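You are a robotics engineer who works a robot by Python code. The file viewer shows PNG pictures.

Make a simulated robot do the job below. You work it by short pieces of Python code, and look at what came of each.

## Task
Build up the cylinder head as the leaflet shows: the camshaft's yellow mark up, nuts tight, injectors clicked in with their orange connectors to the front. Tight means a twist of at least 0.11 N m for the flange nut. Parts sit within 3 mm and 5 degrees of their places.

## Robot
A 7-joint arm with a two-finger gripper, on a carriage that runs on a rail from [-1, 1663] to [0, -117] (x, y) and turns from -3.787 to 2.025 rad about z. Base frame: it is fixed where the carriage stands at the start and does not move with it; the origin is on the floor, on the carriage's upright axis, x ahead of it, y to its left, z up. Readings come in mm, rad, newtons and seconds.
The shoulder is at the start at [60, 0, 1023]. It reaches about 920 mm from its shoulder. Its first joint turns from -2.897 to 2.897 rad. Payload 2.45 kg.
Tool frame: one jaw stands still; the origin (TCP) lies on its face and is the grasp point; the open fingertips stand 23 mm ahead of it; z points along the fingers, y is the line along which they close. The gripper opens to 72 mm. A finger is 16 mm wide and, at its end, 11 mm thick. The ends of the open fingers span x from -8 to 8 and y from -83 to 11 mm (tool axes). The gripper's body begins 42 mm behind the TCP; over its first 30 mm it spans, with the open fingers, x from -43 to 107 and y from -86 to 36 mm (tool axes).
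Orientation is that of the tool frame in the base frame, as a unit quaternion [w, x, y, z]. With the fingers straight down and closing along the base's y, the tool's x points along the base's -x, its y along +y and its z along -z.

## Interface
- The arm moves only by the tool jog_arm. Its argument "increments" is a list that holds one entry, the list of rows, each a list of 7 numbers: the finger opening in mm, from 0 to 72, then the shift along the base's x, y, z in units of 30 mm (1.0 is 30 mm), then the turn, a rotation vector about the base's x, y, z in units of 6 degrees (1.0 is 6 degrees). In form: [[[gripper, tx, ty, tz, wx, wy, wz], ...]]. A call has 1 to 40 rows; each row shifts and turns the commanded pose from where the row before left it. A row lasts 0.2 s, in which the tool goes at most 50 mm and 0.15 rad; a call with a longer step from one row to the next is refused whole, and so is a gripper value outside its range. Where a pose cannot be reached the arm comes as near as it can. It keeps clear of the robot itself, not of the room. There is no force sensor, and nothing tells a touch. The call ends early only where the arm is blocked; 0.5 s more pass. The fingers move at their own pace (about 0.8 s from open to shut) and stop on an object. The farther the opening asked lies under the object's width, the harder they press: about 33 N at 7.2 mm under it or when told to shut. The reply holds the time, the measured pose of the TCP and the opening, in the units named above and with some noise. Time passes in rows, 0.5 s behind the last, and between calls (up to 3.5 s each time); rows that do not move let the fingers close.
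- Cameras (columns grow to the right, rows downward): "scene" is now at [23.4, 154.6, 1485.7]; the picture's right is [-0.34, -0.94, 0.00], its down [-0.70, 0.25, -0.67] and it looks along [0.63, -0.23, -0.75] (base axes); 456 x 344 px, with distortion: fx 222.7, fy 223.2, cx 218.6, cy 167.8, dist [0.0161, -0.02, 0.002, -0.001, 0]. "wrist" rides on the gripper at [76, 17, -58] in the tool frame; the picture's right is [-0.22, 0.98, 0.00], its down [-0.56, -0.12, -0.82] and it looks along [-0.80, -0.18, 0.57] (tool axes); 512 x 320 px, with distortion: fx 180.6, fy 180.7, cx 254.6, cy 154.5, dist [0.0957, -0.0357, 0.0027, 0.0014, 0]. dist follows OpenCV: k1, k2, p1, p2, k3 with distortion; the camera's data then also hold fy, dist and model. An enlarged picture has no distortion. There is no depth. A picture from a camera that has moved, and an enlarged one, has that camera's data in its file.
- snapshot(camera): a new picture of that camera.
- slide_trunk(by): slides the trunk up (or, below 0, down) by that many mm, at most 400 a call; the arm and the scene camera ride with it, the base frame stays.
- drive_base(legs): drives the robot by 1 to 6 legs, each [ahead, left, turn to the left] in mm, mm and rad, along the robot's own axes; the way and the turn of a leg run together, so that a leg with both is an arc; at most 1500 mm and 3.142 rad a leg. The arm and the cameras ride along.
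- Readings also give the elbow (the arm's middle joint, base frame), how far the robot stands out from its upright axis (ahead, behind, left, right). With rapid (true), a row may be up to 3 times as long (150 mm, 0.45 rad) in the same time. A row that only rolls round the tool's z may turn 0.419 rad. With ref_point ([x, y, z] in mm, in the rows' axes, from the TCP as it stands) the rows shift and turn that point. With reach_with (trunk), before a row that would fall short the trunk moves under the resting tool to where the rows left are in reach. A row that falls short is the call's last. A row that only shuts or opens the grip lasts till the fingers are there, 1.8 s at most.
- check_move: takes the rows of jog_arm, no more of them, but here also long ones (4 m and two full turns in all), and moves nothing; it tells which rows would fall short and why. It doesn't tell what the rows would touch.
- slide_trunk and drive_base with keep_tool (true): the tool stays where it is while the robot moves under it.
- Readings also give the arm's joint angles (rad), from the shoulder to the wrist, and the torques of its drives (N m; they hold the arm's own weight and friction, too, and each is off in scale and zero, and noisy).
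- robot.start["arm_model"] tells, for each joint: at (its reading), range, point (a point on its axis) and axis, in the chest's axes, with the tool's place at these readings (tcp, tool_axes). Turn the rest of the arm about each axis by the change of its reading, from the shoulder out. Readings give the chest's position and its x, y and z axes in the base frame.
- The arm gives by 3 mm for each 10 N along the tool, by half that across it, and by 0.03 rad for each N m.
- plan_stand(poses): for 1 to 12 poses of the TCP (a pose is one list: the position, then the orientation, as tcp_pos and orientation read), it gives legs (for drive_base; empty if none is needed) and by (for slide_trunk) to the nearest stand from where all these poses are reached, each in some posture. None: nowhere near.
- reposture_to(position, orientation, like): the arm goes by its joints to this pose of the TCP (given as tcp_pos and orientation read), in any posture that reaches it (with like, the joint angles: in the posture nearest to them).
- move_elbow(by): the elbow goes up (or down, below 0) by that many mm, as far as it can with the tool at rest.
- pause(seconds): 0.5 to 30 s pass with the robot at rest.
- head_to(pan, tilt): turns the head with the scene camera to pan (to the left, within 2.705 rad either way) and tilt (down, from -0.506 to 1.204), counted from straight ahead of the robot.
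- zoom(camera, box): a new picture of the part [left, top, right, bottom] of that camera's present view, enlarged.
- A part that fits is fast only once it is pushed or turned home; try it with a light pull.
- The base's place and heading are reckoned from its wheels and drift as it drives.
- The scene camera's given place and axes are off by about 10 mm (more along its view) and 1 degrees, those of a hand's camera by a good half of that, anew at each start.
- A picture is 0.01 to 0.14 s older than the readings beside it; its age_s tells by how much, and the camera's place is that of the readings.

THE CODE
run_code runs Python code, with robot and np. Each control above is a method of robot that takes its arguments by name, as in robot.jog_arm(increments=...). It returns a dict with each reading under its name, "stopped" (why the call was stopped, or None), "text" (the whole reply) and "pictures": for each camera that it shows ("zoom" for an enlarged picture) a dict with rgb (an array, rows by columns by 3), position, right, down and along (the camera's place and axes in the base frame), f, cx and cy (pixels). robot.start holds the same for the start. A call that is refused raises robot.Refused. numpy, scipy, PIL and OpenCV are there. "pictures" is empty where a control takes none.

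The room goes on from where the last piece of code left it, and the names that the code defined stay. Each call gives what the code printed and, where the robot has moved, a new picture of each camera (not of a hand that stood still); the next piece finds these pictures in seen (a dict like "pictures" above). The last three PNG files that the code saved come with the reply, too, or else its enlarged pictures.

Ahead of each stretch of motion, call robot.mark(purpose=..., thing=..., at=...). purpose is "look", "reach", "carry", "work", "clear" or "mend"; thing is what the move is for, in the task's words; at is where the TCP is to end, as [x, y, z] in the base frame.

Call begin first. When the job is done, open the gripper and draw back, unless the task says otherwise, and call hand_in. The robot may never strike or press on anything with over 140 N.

Request:
begin()

```text
The code runs in /workdir/runs/start0.
t: 0.0
tcp_pos: [333.6, -306.9, 1177.5]
orientation: [0.0, 0.0, 1.0, 0.0]
width: 72.4
joint angles: [0.738, 0.131, -0.117, 1.751, -0.419, 1.499, -1.297]
joint torques: [1.0, -12.77, -0.1, -8.71, -0.19, -0.09, -0.03]
elbow: [125.6, -62.0, 1421.9]
trunk travel left (down, up): [-506.0, 84.0]
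robot x, y, heading: [0.4, -1.4, -0.002]
stands out: [393.0, 228.0, 1873.0, 393.0]
chest position: [-1.0, -0.1, 1023.4]
chest axes: [[1.0, 0.0, 0.0], [0.0, 1.0, 0.0], [0.0, 0.0, 1.0]]
head pan, tilt: [-0.346, 0.843]
at 0 s; pictures: scene, wrist
```

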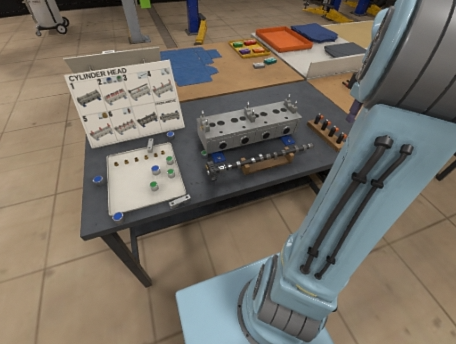

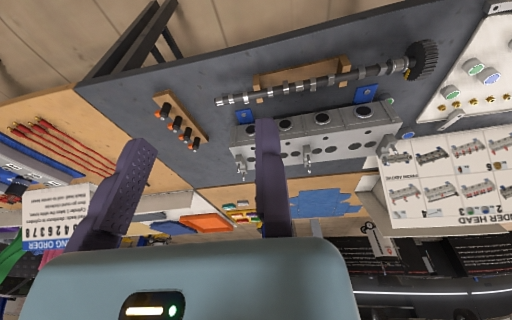

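```python
import numpy as np, json
from PIL import Image
print({k:(v if k not in('pictures',) else None) for k,v in robot.start.items()})
for k,v in robot.start['pictures'].items():
    print(k,{a:b for a,b in v.items() if a!='rgb'})
z=robot.zoom(camera='scene',box=[60,55,190,153])
print({a:(b if a!='rgb' else b.shape) for a,b in z['pictures']['zoom'].items()})
z=robot.zoom(camera='scene',box=[85,130,205,225])
z=robot.zoom(camera='scene',box=[190,85,320,185])
```

```text
{'stopped': None, 'text': 't: 0.0\ntcp_pos: [333.6, -306.9, 1177.5]\norientation: [0.0, 0.0, 1.0, 0.0]\nwidth: 72.4\njoint angles: [0.738, 0.131, -0.117, 1.751, -0.419, 1.499, -1.297]\njoint torques: [1.0, -12.77, -0.1, -8.71, -0.19, -0.09, -0.03]\nelbow: [125.6, -62.0, 1421.9]\ntrunk travel left (down, up): [-506.0, 84.0]\nrobot x, y, heading: [0.4, -1.4, -0.002]\nstands out: [393.0, 228.0, 1873.0, 393.0]\nchest position: [-1.0, -0.1, 1023.4]\nchest axes: [[1.0, 0.0, 0.0], [0.0, 1.0, 0.0], [0.0, 0.0, 1.0]]\nhead pan, tilt: [-0.346, 0.843]', 't': 0.0, 'tcp_pos': [333.6, -306.9, 1177.5], 'orientation': [0.0, 0.0, 1.0, 0.0], 'width': 72.4, 'joint angles': [0.738, 0.131, -0.117, 1.751, -0.419, 1.499, -1.297], 'joint torques': [1.0, -12.77, -0.1, -8.71, -0.19, -0.09, -0.03], 'elbow': [125.6, -62.0, 1421.9], 'trunk travel left (down, up)': [-506.0, 84.0], 'robot x, y, heading': [0.4, -1.4, -0.002], 'stands out': [393.0, 228.0, 1873.0, 393.0], 'chest position': [-1.0, -0.1, 1023.4], 'chest axes': [[1.0, 0.0, 0.0], [0.0, 1.0, 0.0], [0.0, 0.0, 1.0]], 'head pan, tilt': [-0.346, 0.843], 'pictures': None, 'arm_model': {'at': [0.73915, 0.13003, -0.11764, 1.75004, -0.41958, 1.49941, -1.29643], 'range': [[-2.86234, 2.86234], [-1.46608, 2.05949], [-2.56563, 2.56563], [0.03491, 2.56563], [-2.86234, 2.86234], [-2.86234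, 2.86234], [-3.00197, 3.00197]], 'point': [[60.0, 0.0, -168.4], [60.0, 0.0, 0.0], [71.7, -10.6, 120.7], [123.7, -64.2, 397.5], [196.2, -147.5, 402.5], [333.1, -306.7, 335.6], [333.1, -306.7, 265.6]], 'axis': [[0.0, 0.0, -1.0], [0.6736, 0.7391, 0.0], [0.0959, -0.0874, 0.9916], [0.755, 0.6556, -0.0152], [0.6212, -0.7225, -0.3036], [0.8336, 0.2346, -0.5], [0.0002, 0.0, -1.0]], 'slides': [False, False, False, False, False, False, False], 'tcp': [333.2, -306.7, 154.0], 'tool_axes': [[-1.0, 0.0001, -0.0002], [0.0001, 1.0, 0.0], [0.0002, 0.0, -1.0]]}}
scene {'position': array([  23.4,  154.6, 1485.7]), 'right': array([-0.3383, -0.941 ,  0.    ]), 'down': array([-0.7021,  0.2524, -0.6659]), 'along': array([ 0.6266, -0.2252, -0.7461]), 'f': 222.7, 'cx': 218.6, 'cy': 167.8, 'fy': 223.2, 'dist': array([ 0.0161, -0.02  ,  0.002 , -0.001 ,  0.    ]), 'model': 'radial', 'age_s': 0.034}
wrist {'position': array([ 258.5, -289.5, 1235.8]), 'right': array([0.218 , 0.9759, 0.001 ]), 'down': array([ 0.5582, -0.1257,  0.8201]), 'along': array([ 0.8005, -0.1782, -0.5722]), 'f': 180.6, 'cx': 254.6, 'cy': 154.5, 'fy': 180.7, 'dist': array([ 0.0957, -0.0357,  0.0027,  0.0014,  0.    ]), 'model': 'radial', 'age_s': 0.045}
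{'position': array([  23.4,  154.6, 1485.7]), 'right': array([-0.3383, -0.941 ,  0.    ]), 'down': array([-0.7021,  0.2524, -0.6659]), 'along': array([ 0.6266, -0.2252, -0.7461]), 'f': 781.9, 'cx': 556.0, 'cy': 397.4, 'age_s': 0.034, 'rgb': (347, 456, 3)}
at 0 s; pictures: 002_zoom.png, 003_zoom.png, 004_zoom.png
```

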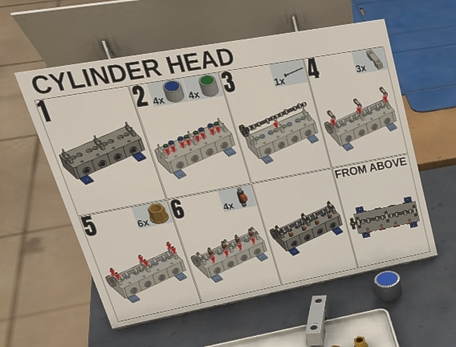

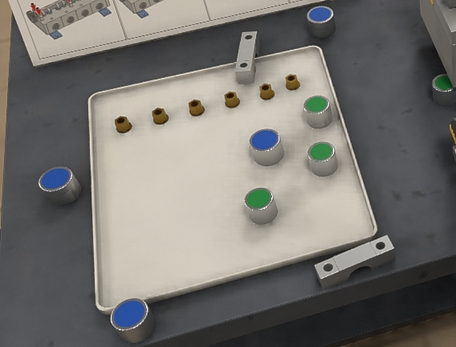

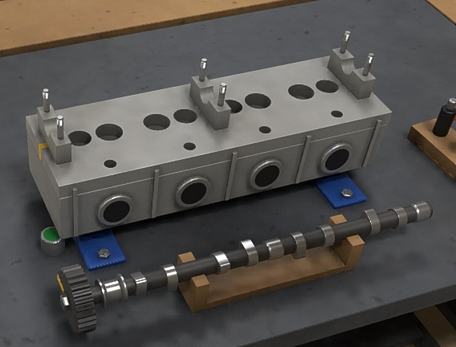

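```python
def zs(cam,box,name,scale=2):
    z=robot.zoom(camera=cam,box=box)['pictures']['zoom']
    im=Image.fromarray(z['rgb']); 
    if scale!=1: im=im.resize((im.width*scale,im.height*scale),Image.LANCZOS)
    im.save(name); return z
zs('scene',[96,72,134,112],'a.png')
zs('scene',[122,68,176,106],'b.png')
zs('scene',[80,108,140,145],'c.png')
```

```text
at 0 s; pictures: a.png, b.png, c.png
```

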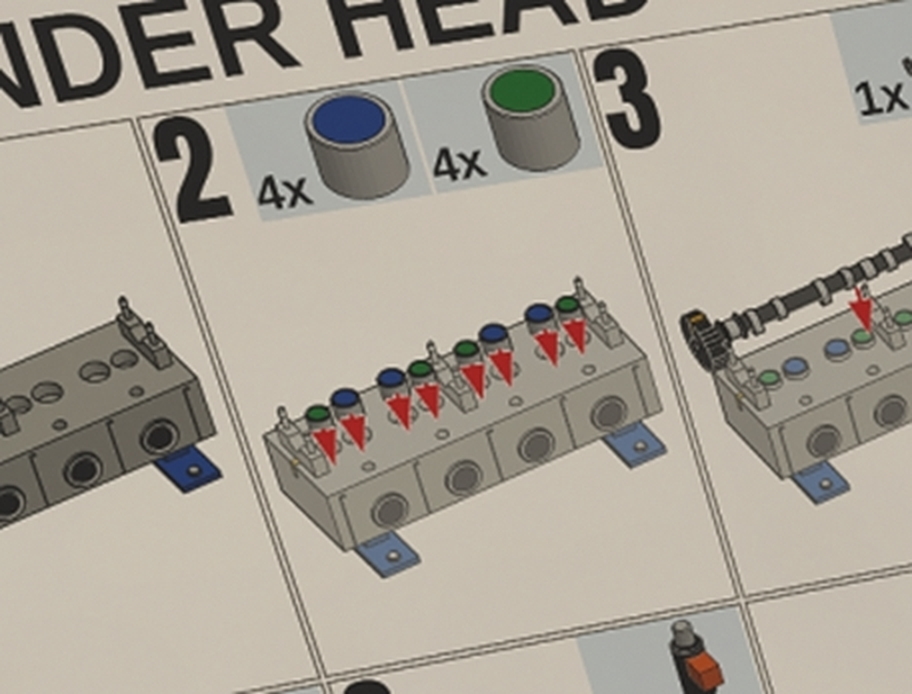

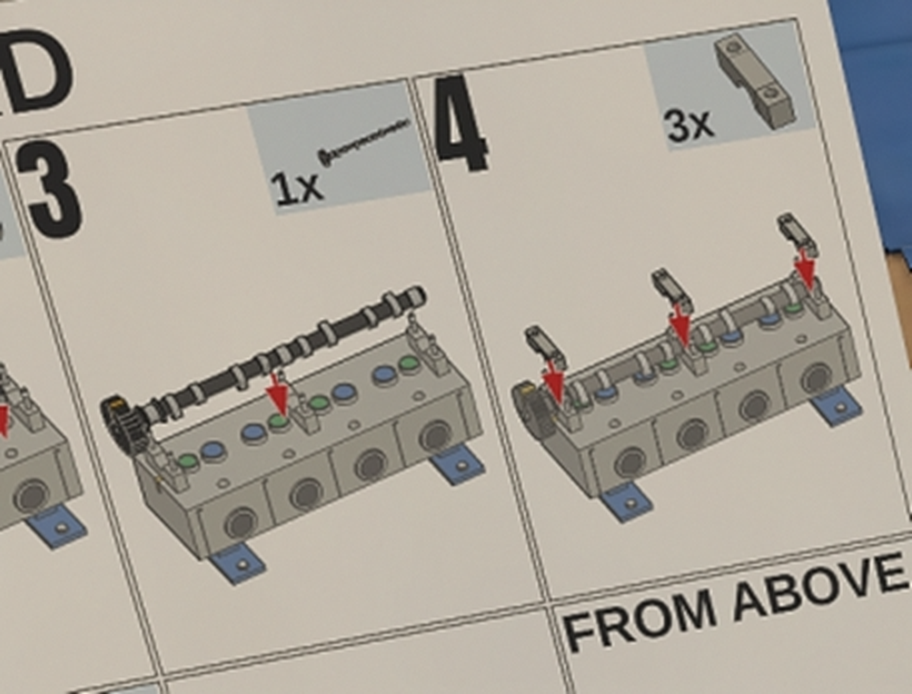

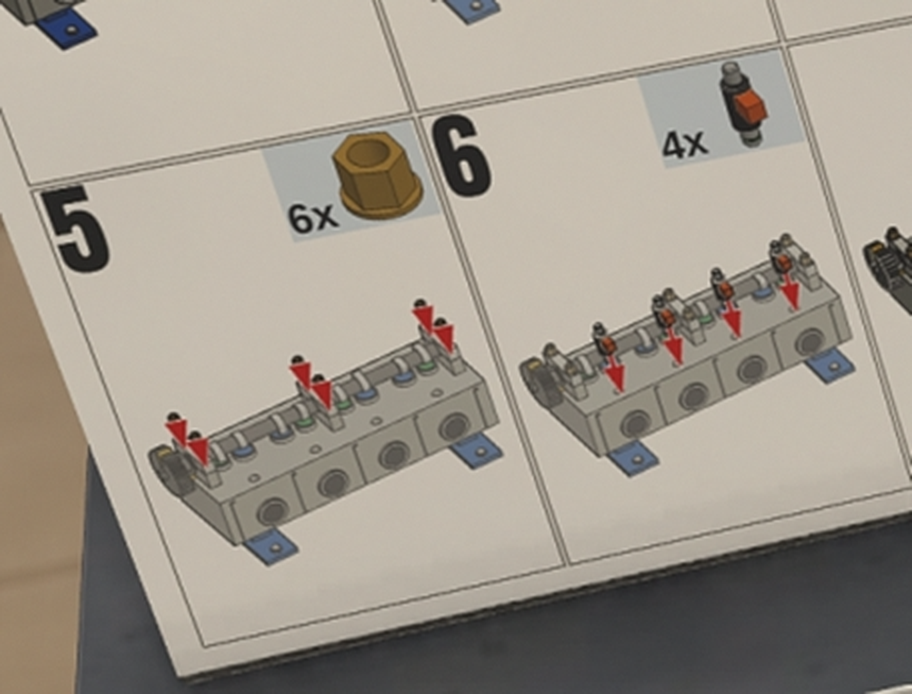

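```python
zs('scene',[132,100,186,135],'a.png')
zs('scene',[68,76,112,112],'b.png')
zs('scene',[290,95,366,160],'c.png')
```

```text
at 0 s; pictures: a.png, b.png, c.png
```

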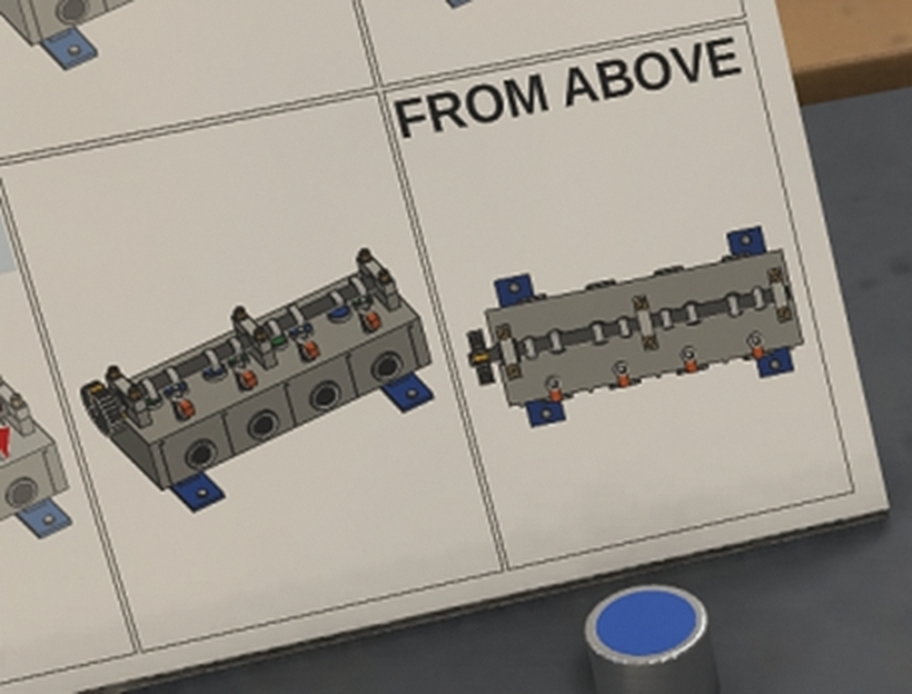

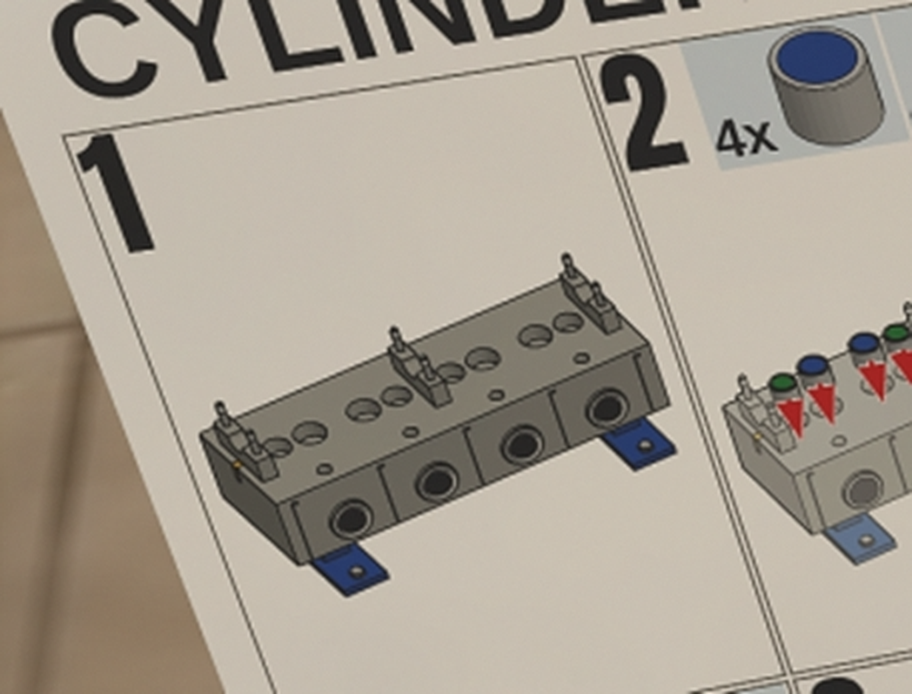

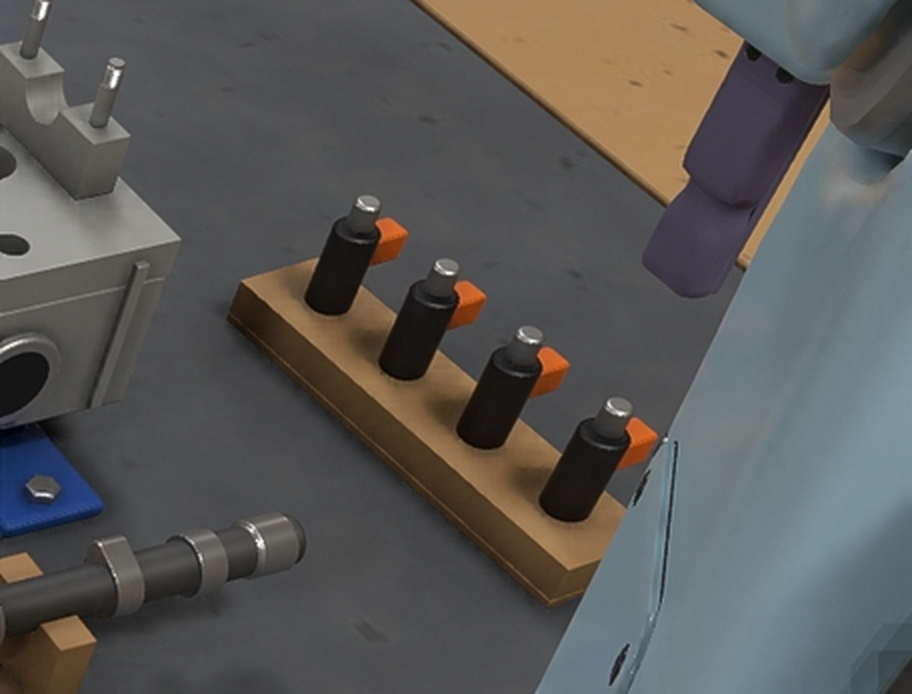

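```python
zs('wrist',[140,20,330,190],'a.png')
zs('wrist',[320,0,512,170],'b.png')
zs('scene',[150,60,380,235],'c.png')
```

```text
at 0 s; pictures: a.png, b.png, c.png
```

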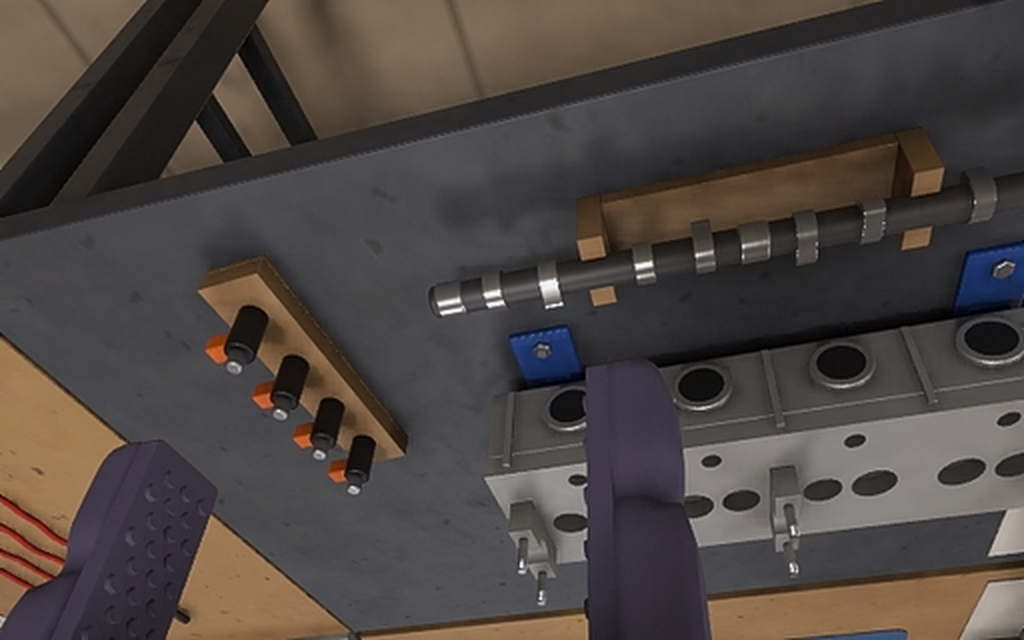

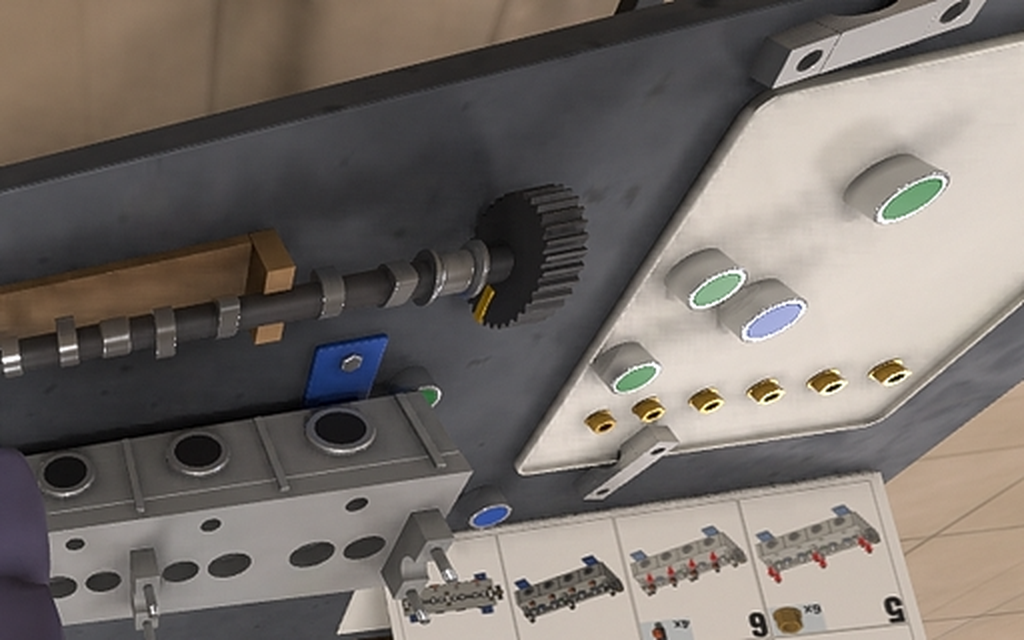

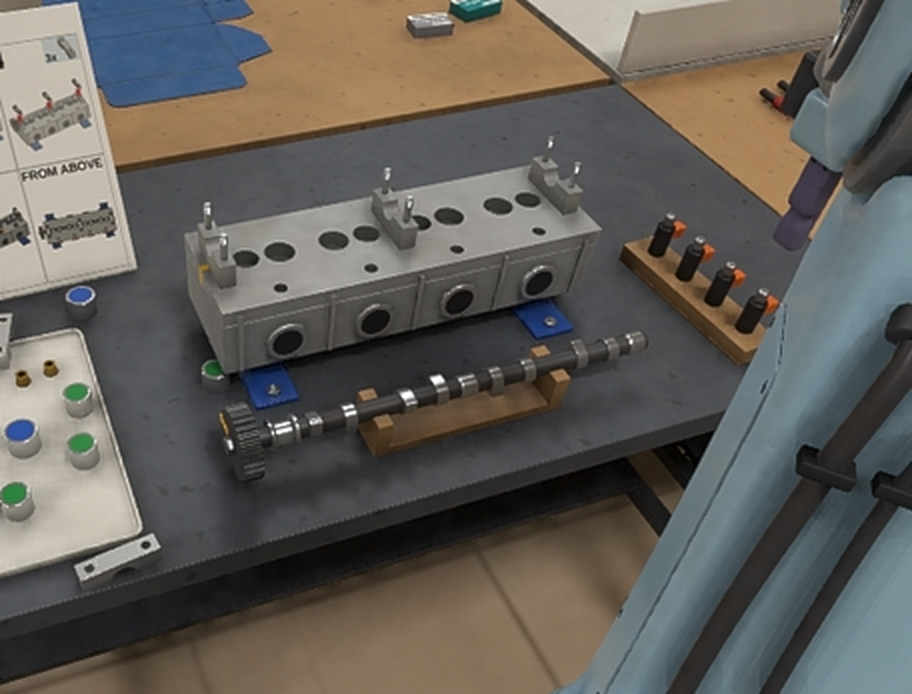

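```python
zs('scene',[192,140,252,186],'a.png')
zs('wrist',[385,25,455,110],'b.png')
zs('scene',[190,95,250,150],'c.png')
```

```text
at 0 s; pictures: a.png, b.png, c.png
```

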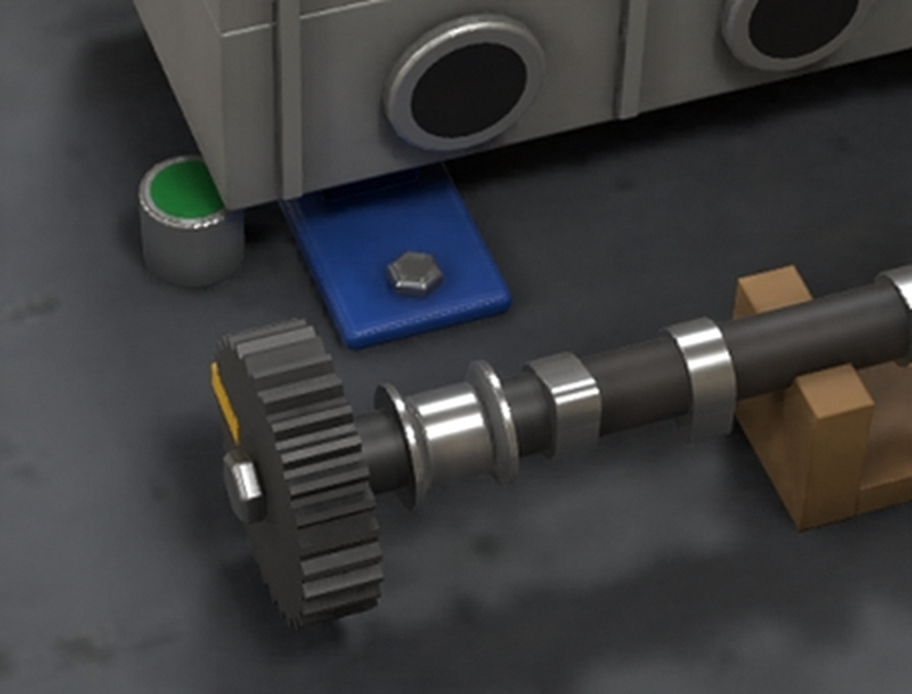

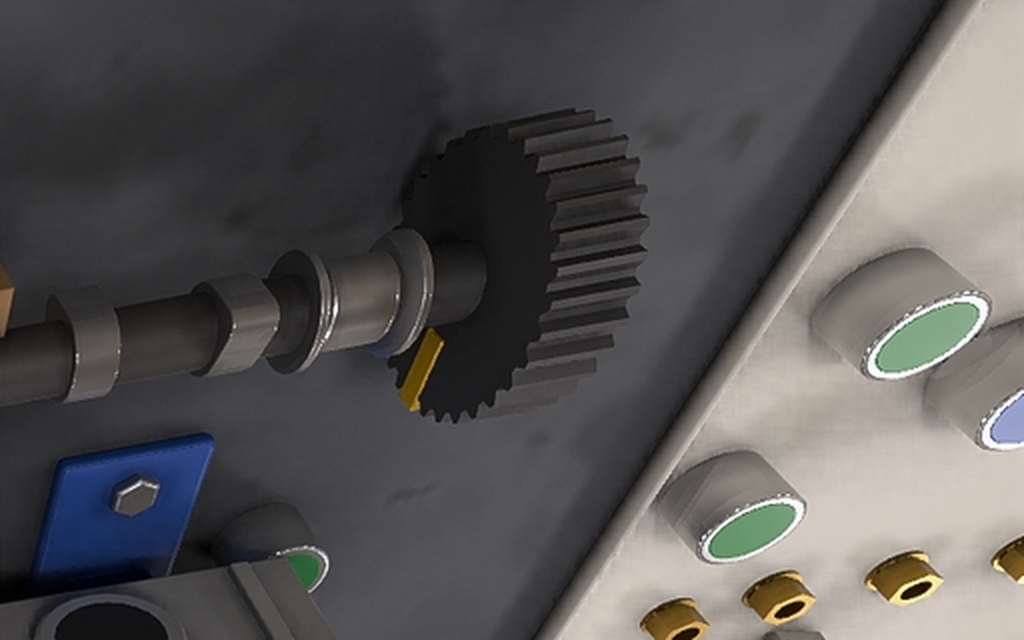

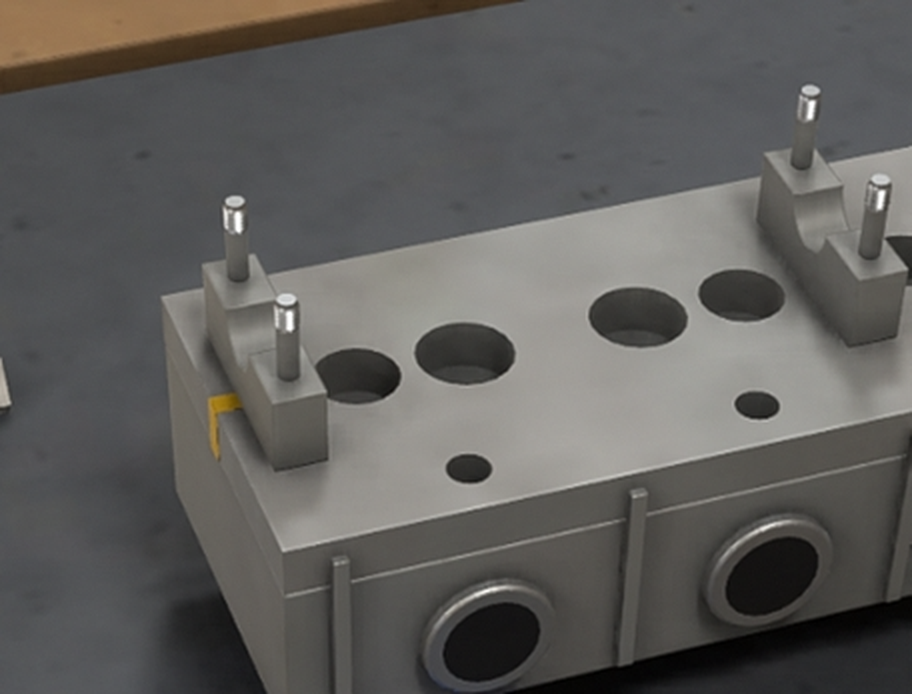

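```python
import cv2, pickle
from scipy.spatial.transform import Rotation as Rot
from PIL import ImageDraw
np.set_printoptions(precision=2,suppress=True,linewidth=160)
PIC={}
LAST={'r':robot.start}
def Z(cam,box,key,scale=2,save=True):
    r=robot.zoom(camera=cam,box=[int(round(b)) for b in box])
    z=dict(r['pictures']['zoom']); z['scale']=scale; z['cam']=cam
    z['tcp']=r.get('tcp_pos'); z['q']=r.get('orientation')
    PIC[key]=z
    if save:
        im=Image.fromarray(z['rgb']); im=im.resize((im.width*scale,im.height*scale),Image.LANCZOS); im.save(key+'.png')
    return z
def ray(p,u,v,disp=True):
    if isinstance(p,str): p=PIC[p]
    s=p.get('scale',1) if disp else 1
    u=(u+.5)/s-.5; v=(v+.5)/s-.5
    if 'dist' in p and p['dist'] is not None:
        K=np.array([[p['f'],0,p['cx']],[0,p.get('fy',p['f']),p['cy']],[0,0,1.]])
        x,y=cv2.undistortPoints(np.array([[[u,v]]],float),K,np.array(p['dist'],float))[0,0]
    else: x,y=(u-p['cx'])/p['f'],(v-p['cy'])/p['f']
    d=x*np.array(p['right'])+y*np.array(p['down'])+np.array(p['along'])
    return np.array(p['position'],float),d/np.linalg.norm(d)
def onz(p,u,v,z,disp=True):
    o,d=ray(p,u,v,disp); return o+d*(z-o[2])/d[2]
def tri(*rs):
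    A=np.zeros((3,3));b=np.zeros(3)
    for o,d in rs:
        M=np.eye(3)-np.outer(d,d);A+=M;b+=M@o
    X=np.linalg.solve(A,b)
    return X,[round(float(np.linalg.norm(np.cross(X-o,d))),2) for o,d in rs]
def proj(p,X,disp=True):
    if isinstance(p,str): p=PIC[p]
    X=np.atleast_2d(np.array(X,float))-p['position']
    c=np.c_[X@p['right'],X@p['down'],X@p['along']]
    if 'dist' in p and p['dist'] is not None:
        K=np.array([[p['f'],0,p['cx']],[0,p.get('fy',p['f']),p['cy']],[0,0,1.]])
        uv=cv2.projectPoints(c,np.zeros(3),np.zeros(3),K,np.array(p['dist'],float))[0][:,0]
    else: uv=c[:,:2]/c[:,2:]*p['f']+[p['cx'],p['cy']]
    s=p.get('scale',1) if disp else 1
    return (uv+.5)*s-.5
z=Z('scene',[190,85,320,185],'s0head')
print(z.keys(), z['tcp'])
Z('wrist',[205,75,405,200],'w0head')
Z('scene',[85,130,205,225],'s0tray');
```

```text
dict_keys(['position', 'right', 'down', 'along', 'f', 'cx', 'cy', 'age_s', 'rgb', 'scale', 'cam', 'tcp', 'q']) None
at 0 s; pictures: s0head.png, w0head.png, s0tray.png
```

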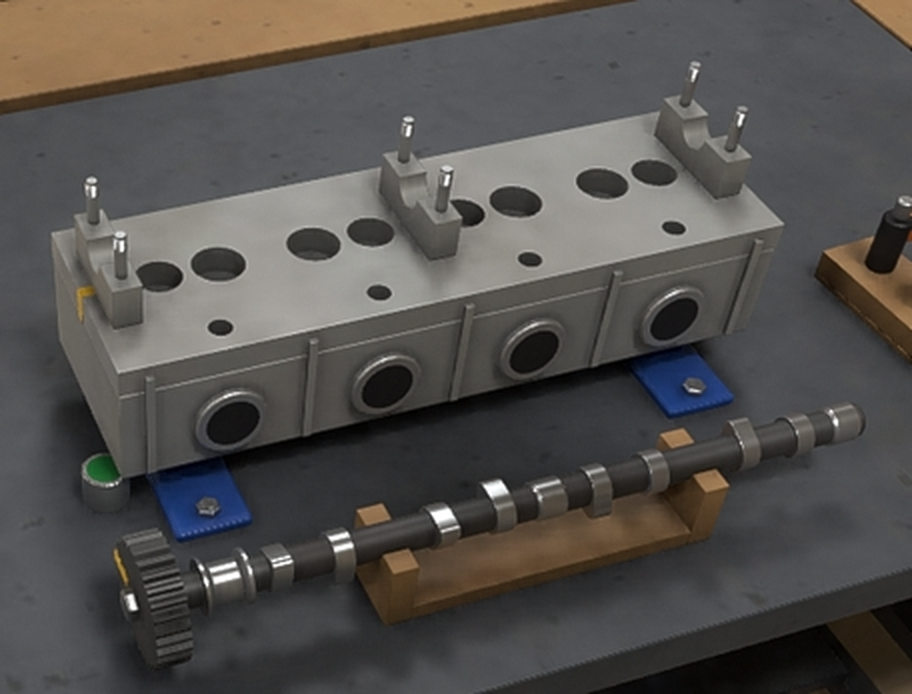

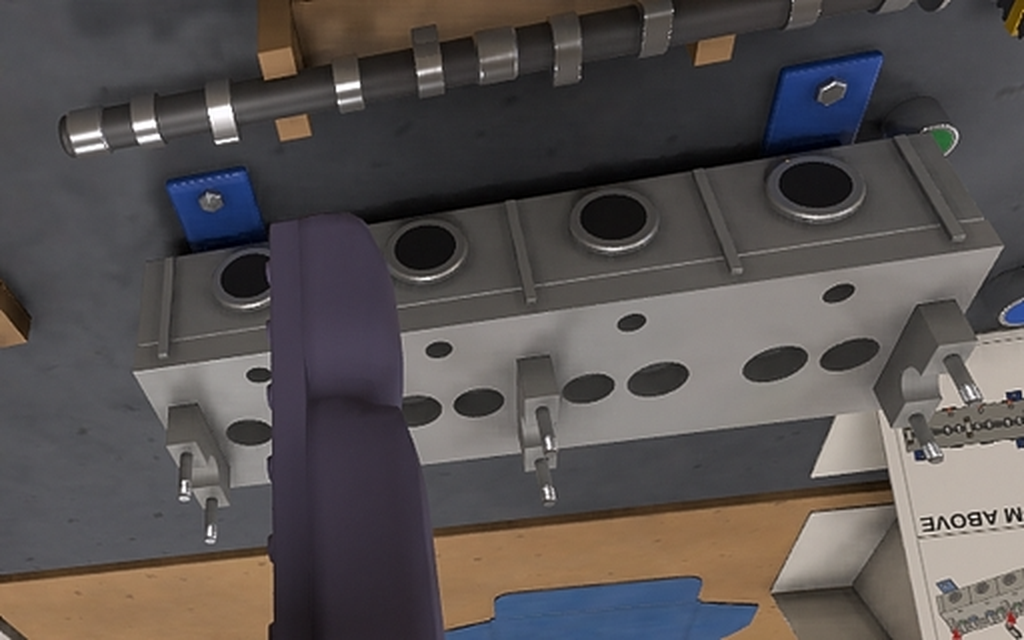

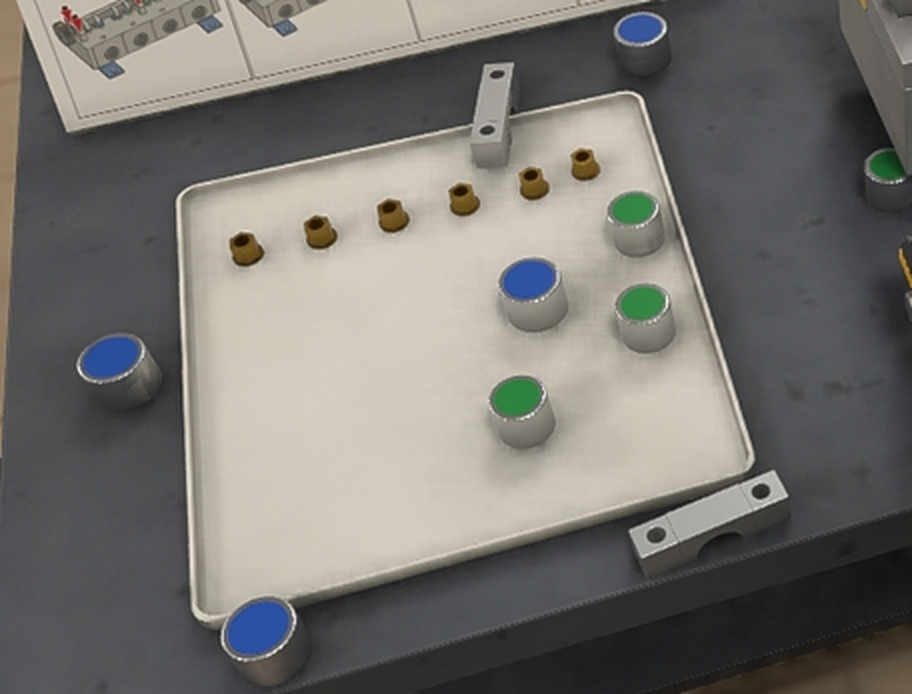

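```python
pairs={'inj1':((220,327),(838,293)),'inj2':((379,292),(631,322)),'inj3':((530,259),(439,349)),'inj4':((673,228),(259,375)),
'b2':((218,263),(775,363)),'b3':((313,243),(658,379)),'b4':((370,231),(588,388)),'b8':((654,172),(248,432)),
'sLf':((120,235),(972,398)),'sLb':((91,181),(935,457)),'sMf':((446,169),(549,448)),'sMb':((407,120),(549,500)),'sRf':((742,110),(185,497)),'sRb':((695,65),(211,540)),
'cFL':((119,372),(1002,246)),'cFR':((783,224),(135,372)),'boltL':((208,504),(833,94)),'boltR':((695,384),(211,203)),'plateL':((178,540),(882,52)),'plateR':((732,402),(167,183))}
for k,(a,b) in pairs.items():
    print(k,*tri(ray('s0head',*a),ray('w0head',*b)))
```

```text
inj1 [668.23 -87.51 921.48] [2.65, 2.65]
inj2 [ 669.22 -186.61  920.38] [1.91, 1.91]
inj3 [ 670.4  -285.99  919.06] [1.07, 1.07]
inj4 [ 673.98 -387.13  915.93] [0.15, 0.15]
b2 [ 723.03 -106.28  922.03] [3.11, 3.11]
b3 [ 724.06 -167.52  921.41] [2.4, 2.4]
b4 [ 725.03 -205.44  920.59] [2.1, 2.1]
b8 [ 730.2  -407.15  915.98] [0.17, 0.17]
sLf [695.52 -38.83 976.29] [3.88, 3.88]
sLb [748.85 -38.49 977.24] [3.66, 3.66]
sMf [ 698.4  -236.68  973.71] [2.36, 2.36]
sMb [ 750.96 -235.95  975.62] [1.88, 1.88]
sRf [ 698.71 -435.07  974.49] [0.97, 0.97]
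sRb [ 751.23 -434.42  975.71] [0.73, 0.73]
cFL [648.71 -21.28 922.58] [3.12, 3.12]
cFR [ 656.52 -455.08  914.8 ] [0.63, 0.63]
boltL [629.41 -67.09 821.16] [3.47, 3.47]
boltR [ 636.67 -408.41  811.79] [1.05, 1.05]
plateL [616.44 -43.6  810.95] [3.67, 3.67]
plateR [ 626.64 -433.97  797.74] [0.28, 0.28]
at 0 s; pictures: none, as the robot has not moved
```

```python
for k,uv,z in [('B_back',(641,28),832),('B_left',(111,356),832),('B_front',(259,627),832),('B_tray',(530,279),835),('G1',(633,208),835),('G2',(641,302),835),('G3',(517,396),835),('G4',(888,165),832),
 ('n1',(243,241),822),('n6',(583,156),822),('cap1a',(497,74),825),('cap1b',(488,130),825),('cap2a',(656,535),825),('cap2b',(761,492),825),('trayFL',(200,615),812),('trayFR',(752,465),812),('trayBR',(638,94),812),('trayBL',(180,192),812),('leafL',(68,130),802),('edge',(280,688),802),('edge2',(900,515),802)]:
    print(k,onz('s0tray',*uv,z))
Z('scene',[290,95,366,160],'s0inj')
Z('wrist',[140,80,220,160],'w0inj')
Q0=[0,0,1,0]
for P in [[751,-435,985],[698,-435,985],[725,-237,1000],[674,-387,970],[600,-570,880],[560,400,830],[780,150,830]]:
    print(P,robot.plan_stand(poses=[P+Q0])['text'])
```

```text
B_back [841.49  93.18 832.  ]
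B_left [674.53 403.1  832.  ]
B_front [485.18 340.24 832.  ]
B_tray [651.99 191.45 835.  ]
G1 [685.7  129.14 835.  ]
G2 [615.87 138.97 835.  ]
G3 [575.19 210.2  835.  ]
G4 [673.34 -15.1  832.  ]
n1 [746.99 337.86 822.  ]
n6 [750.7  147.65 822.  ]
cap1a [836.87 184.11 825.  ]
cap1b [788.36 196.46 825.  ]
cap2a [477.55 161.76 825.  ]
cap2b [484.52 108.66 825.  ]
trayFL [515.2 371.5 812. ]
trayFR [510.93 107.96 812.  ]
trayBR [804.82 105.82 812.  ]
trayBL [810.88 373.09 812.  ]
leafL [901.77 439.32 802.  ]
edge [470.32 341.47 802.  ]
edge2 [463.87  45.47 802.  ]
[751, -435, 985] legs: None
by: None
[698, -435, 985] legs: None
by: None
[725, -237, 1000] legs: [[0.0, -114.1, 0.0]]
by: 0.0
[674, -387, 970] legs: [[0.0, -114.1, 0.0]]
by: 0.0
[600, -570, 880] legs: [[0.0, -114.1, 0.0], [0.0, 0.0, -0.524]]
by: 0.0
[560, 400, 830] legs: [[0.0, 75.3, 0.0]]
by: 0.0
[780, 150, 830] legs: None
by: None
at 0 s; pictures: scene, wrist, s0inj.png, w0inj.png
```

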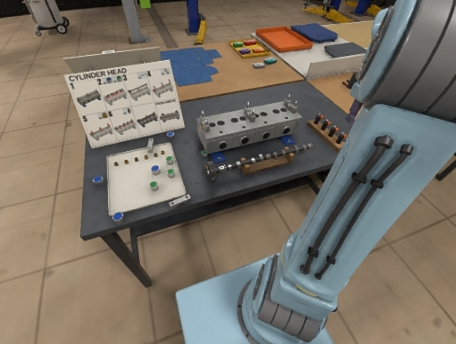

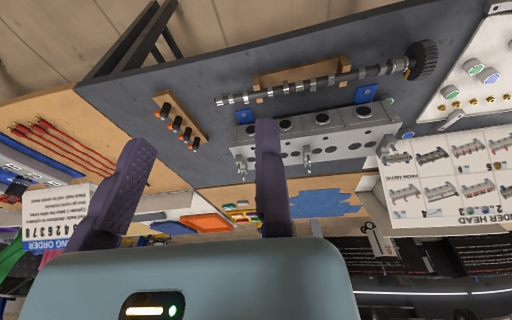

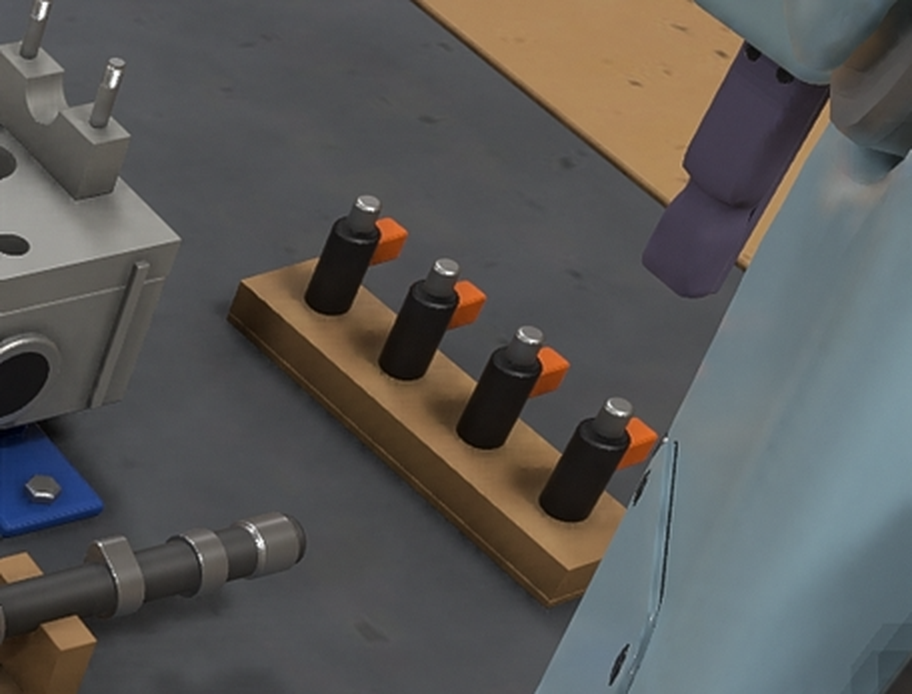

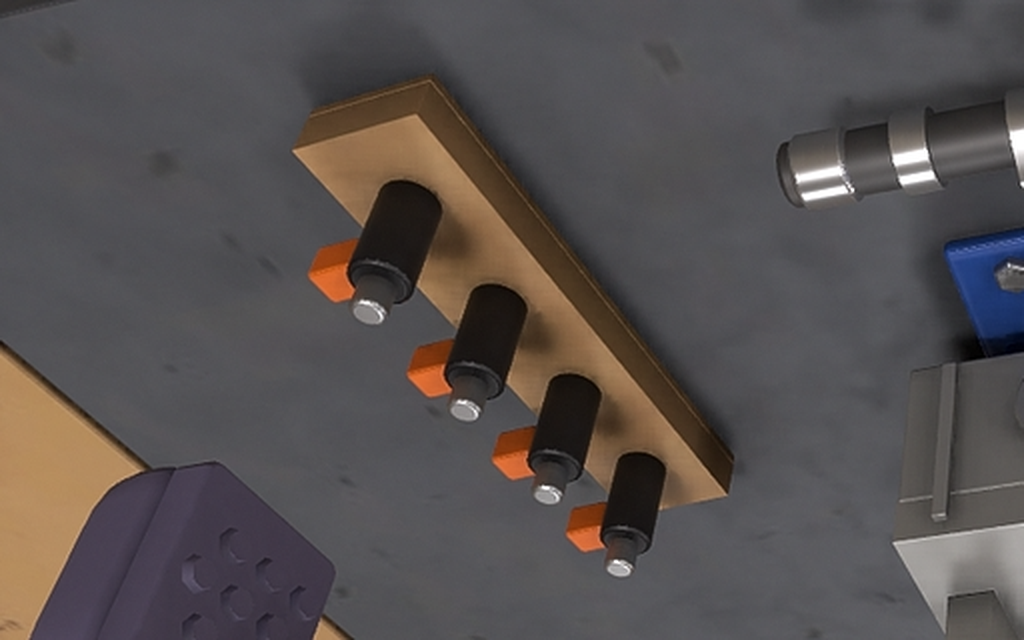

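```python
AM=robot.start['arm_model']
at=np.array(AM['at']);PT=np.array(AM['point']);AX=np.array(AM['axis']);AX/=np.linalg.norm(AX,axis=1)[:,None];RNG=np.array(AM['range'])
T0=np.array(AM['tcp']);R0=np.array(AM['tool_axes']).T
def fk(q,full=False):
    R=np.eye(3);t=np.zeros(3);pts=[];axs=[]
    for i in range(7):
        pts.append(R@PT[i]+t);axs.append(R@AX[i])
        Ri=Rot.from_rotvec(AX[i]*(q[i]-at[i])).as_matrix()
        t=t+R@(PT[i]-Ri@PT[i]);R=R@Ri
    if full: return R@T0+t,R@R0,np.array(pts),np.array(axs)
    return R@T0+t,R@R0
p,R,pts,axs=fk(np.zeros(7),True);print(p,R,pts,axs,sep='\n')
for q4 in [0.035,0.1,0.2,0.3,0.4,0.5,0.7]:
    q=np.zeros(7);q[3]=q4;p,R,pts,axs=fk(q,True);print(q4,np.linalg.norm(pts[5]-pts[1]))
for x in [700,720,740,760,780,800]:
  for y in [-237,-435]:
    print(x,y,robot.plan_stand(poses=[[x,y,985]+Q0])['text'].replace('\n',' '))
print(robot.check_move(increments=[[[72,10,5,-6,0,0,0]]])['text'])
print(robot.check_move(increments=[[[72,14,-4,-6,0,0,0]]])['text'])
```

```text
[ 59.96  -0.03 911.53]
[[ 1. -0.  0.]
 [ 0.  1. -0.]
 [-0.  0.  1.]]
[[  60.      0.   -168.4 ]
 [  60.      0.      0.  ]
 [  60.      0.05  121.73]
 [  98.3    -0.05  405.86]
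 [  60.01   -0.    509.56]
 [  60.03   -0.01  729.93]
 [  60.04   -0.02  799.93]]
[[ 0.    0.   -1.  ]
 [-0.    1.    0.  ]
 [ 0.    0.    1.  ]
 [-0.    1.    0.  ]
 [ 0.   -0.    1.  ]
 [ 0.    0.87  0.5 ]
 [ 0.   -0.    1.  ]]
0.035 731.1571441814281
0.1 732.8533980819899
0.2 733.9699299541593
0.3 733.2744627485731
0.4 730.768799080881
0.5 726.459435543311
0.7 712.4789995445808
700 -237 legs: [[0.0, -114.1, 0.0]] by: 0.0
700 -435 legs: None by: None
720 -237 legs: [[0.0, -114.1, 0.0]] by: 0.0
720 -435 legs: None by: None
740 -237 legs: None by: None
740 -435 legs: None by: None
760 -237 legs: None by: None
760 -435 legs: None by: None
780 -237 legs: None by: None
780 -435 legs: None by: None
800 -237 legs: None by: None
800 -435 legs: None by: None
every row is in reach
would fall short: row 1 (row 1: the arm is stretched; short by 121.0 mm and 0.0 rad; no clear posture reaches the last pose from here; with reach_with the robot looks for a place from which the rows are in reach)
at 0 s; pictures: scene, wrist
```

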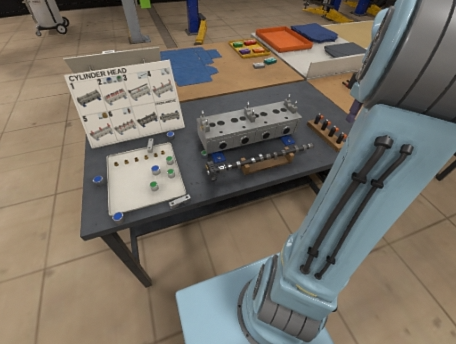

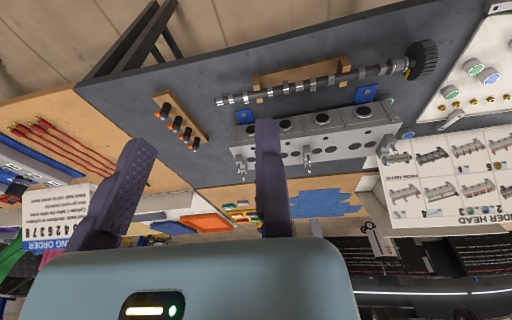

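```python
Z('scene',[60,30,200,150],'a')
Z('scene',[70,150,290,316],'b')
Z('wrist',[200,130,420,240],'c')
import re
cur=np.array(robot.start['tcp_pos'])
for P in [[740,0,850],[760,0,850],[770,0,850],[780,0,850],[790,0,850],[800,0,850],[900,0,850],[700,-300,985],[700,-300,850],[740,-300,850]]:
    d=(np.array(P)-cur)/30
    w=np.array(P)+[0,0,181.6]-np.array([59,0,1023.4])
    print(P,round(np.linalg.norm(w),1),robot.check_move(increments=[[[72,*d,0,0,0]]])['text'])
```

```text
[740, 0, 850] 681.0 every row is in reach
[760, 0, 850] 701.0 every row is in reach
[770, 0, 850] 711.0 every row is in reach
[780, 0, 850] 721.0 every row is in reach
[790, 0, 850] 731.0 every row is in reach
[800, 0, 850] 741.0 would fall short: row 1 (row 1: the arm is stretched; short by 7.0 mm and 0.0 rad; no clear posture reaches the last pose from here; it does with the tool turned by [0.367, -0.367, 0.0] rad about the base axes; with reach_with the robot looks for a place from which the rows are in reach)
[900, 0, 850] 841.0 would fall short: row 1 (row 1: the arm is stretched; short by 142.0 mm and 0.0 rad; no clear posture reaches the last pose from here; with reach_with the robot looks for a place from which the rows are in reach)
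[700, -300, 985] 722.1 every row is in reach
[700, -300, 850] 707.8 every row is in reach
[740, -300, 850] 744.2 would fall short: row 1 (row 1: the arm is stretched; short by 11.0 mm and 0.0 rad; no clear posture reaches the last pose from here; it does with the tool turned by [0.0, -0.524, 0.0] rad about the base axes; with reach_with the robot looks for a place from which the rows are in reach)
at 0 s; pictures: scene, wrist, a.png, b.png, c.png
```

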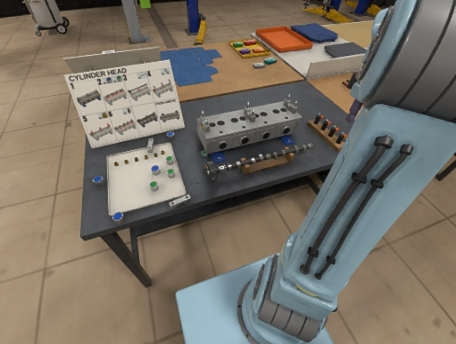

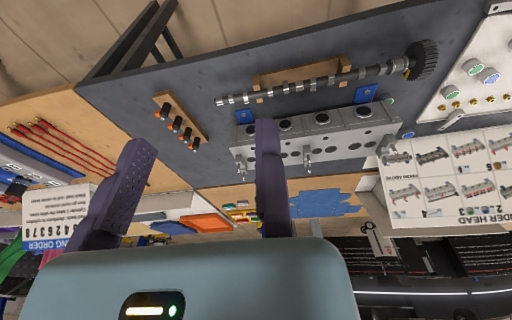

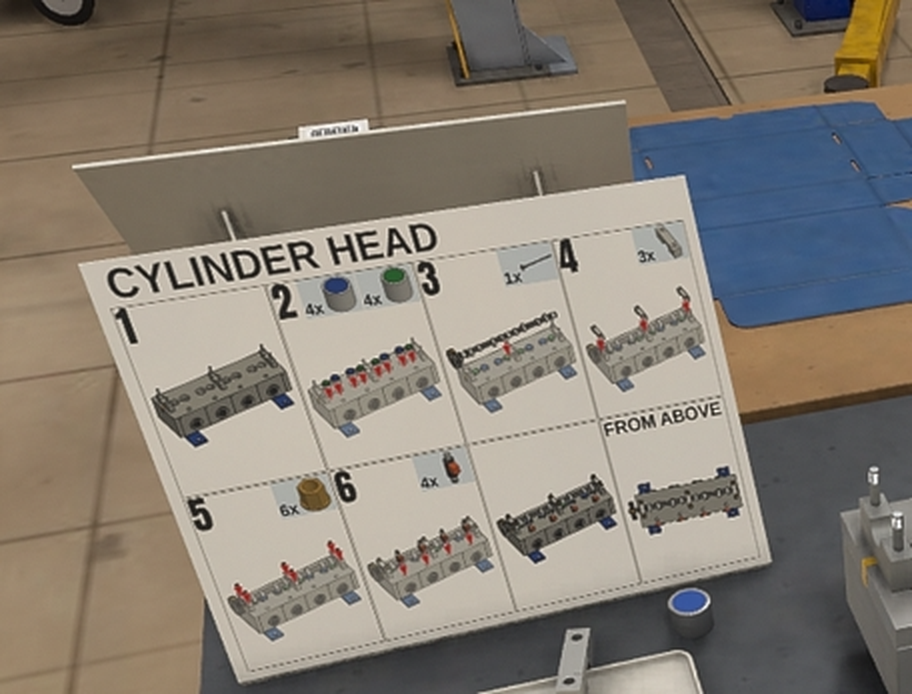

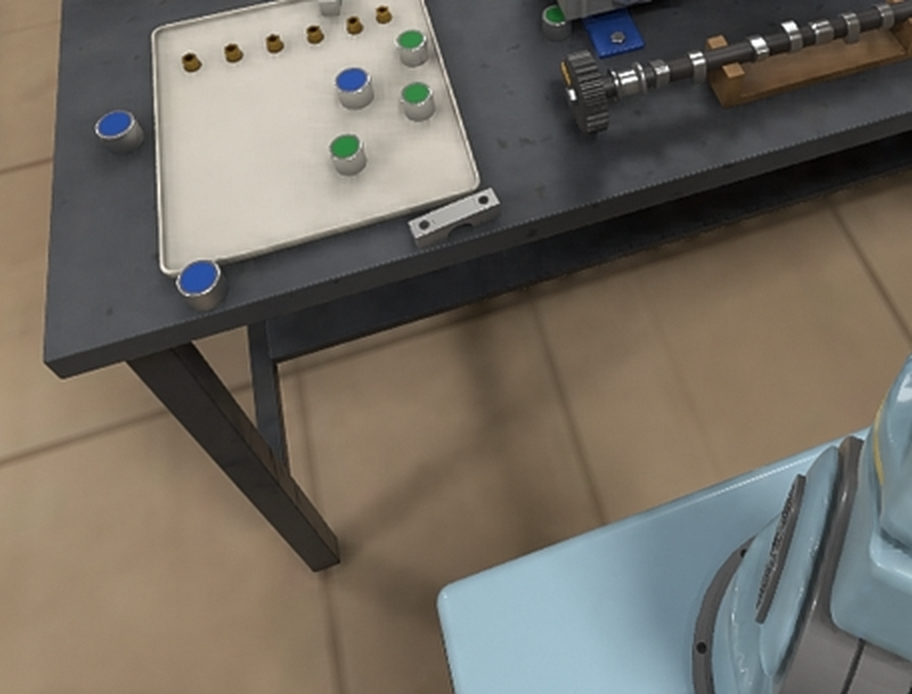

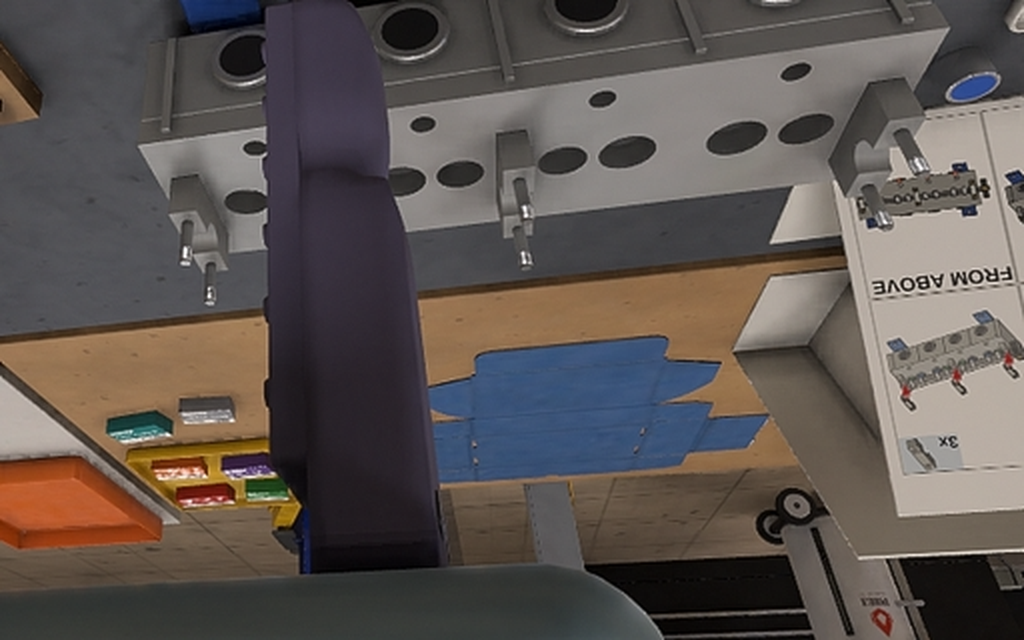

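```python
def Rz(a): return Rot.from_rotvec([0,0,a]).as_matrix()
def Rd(a,lean=0,side=0):
    a=np.radians(a)
    R=np.array([[np.cos(a),np.sin(a),0],[np.sin(a),-np.cos(a),0],[0,0,-1.]]).T
    return R@Rot.from_rotvec([0,np.radians(lean),0]).as_matrix()@Rot.from_rotvec([np.radians(side),0,0]).as_matrix()
def q2R(q): return Rot.from_quat([q[1],q[2],q[3],q[0]]).as_matrix()
def R2q(R):
    x,y,z,w=Rot.from_matrix(R).as_quat(); return [w,x,y,z]
def rv(R): return Rot.from_matrix(R).as_rotvec()
def ik(p,R,q,chest=None,head=0,it=60):
    chest=np.array([-1,0,1023.4]) if chest is None else np.array(chest)
    p=Rz(-head)@(np.array(p)-chest);R=Rz(-head)@R;q=np.array(q,float)
    for _ in range(it):
        pp,RR,pts,axs=fk(q,True)
        e=np.r_[(p-pp)/300,rv(R@RR.T)]
        if np.linalg.norm(e)<1e-5:break
        J=np.r_[np.cross(axs,pp-pts).T/300,axs.T]
        dq=J.T@np.linalg.solve(J@J.T+1e-4*np.eye(6),e)
        q+=dq*min(1,.2/np.abs(dq).max())
    return q,np.linalg.norm(e[:3])*300
def simpath(wps,q,p,a,l,chest=None,head=0):
    for (p2,a2,l2) in wps:
        for s in np.linspace(0,1,21)[1:]:
            q,e=ik(np.array(p)*(1-s)+s*np.array(p2),Rd(a+(a2-a)*s,l+(l2-l)*s),q,chest,head)
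        p,a,l=p2,a2,l2
        print(p,a,l,q,round(e,1))
    return q
q0=robot.start['joint angles'];p0=robot.start['tcp_pos']
simpath([([575,210,840],180,0),([575,210,840],90,0),([725,-68,960],90,0),([675,403,840],30,20),([841,93,840],5,25),([725,-106,960],-10,25),([725,-200,960],-90,0)],q0,p0,180,0);
```

```text
[575, 210, 840] 180 0 [-0.31  0.86  0.11  1.64 -0.33  0.75  0.31] 0.0
[575, 210, 840] 90 0 [-0.57  0.88 -0.29  1.64  0.16  0.78  1.47] 0.0
[725, -68, 960] 90 0 [-0.03  0.98 -0.31  0.99 -0.14  1.44  0.91] 0.0
[675, 403, 840] 30 20 [-0.82  1.2  -0.57  1.03  0.52  0.85  2.58] 0.0
[841, 93, 840] 5 25 [-0.31  1.34 -0.66  0.72  0.56  0.94  2.61] 0.0
[725, -106, 960] -10 25 [-0.21  0.88 -0.66  1.42  0.64  0.76  2.38] 0.0
[725, -200, 960] -90 0 [-0.01  1.21 -1.03  0.78  0.38  1.79  3.51] 0.0
at 0 s; pictures: none, as the robot has not moved
```

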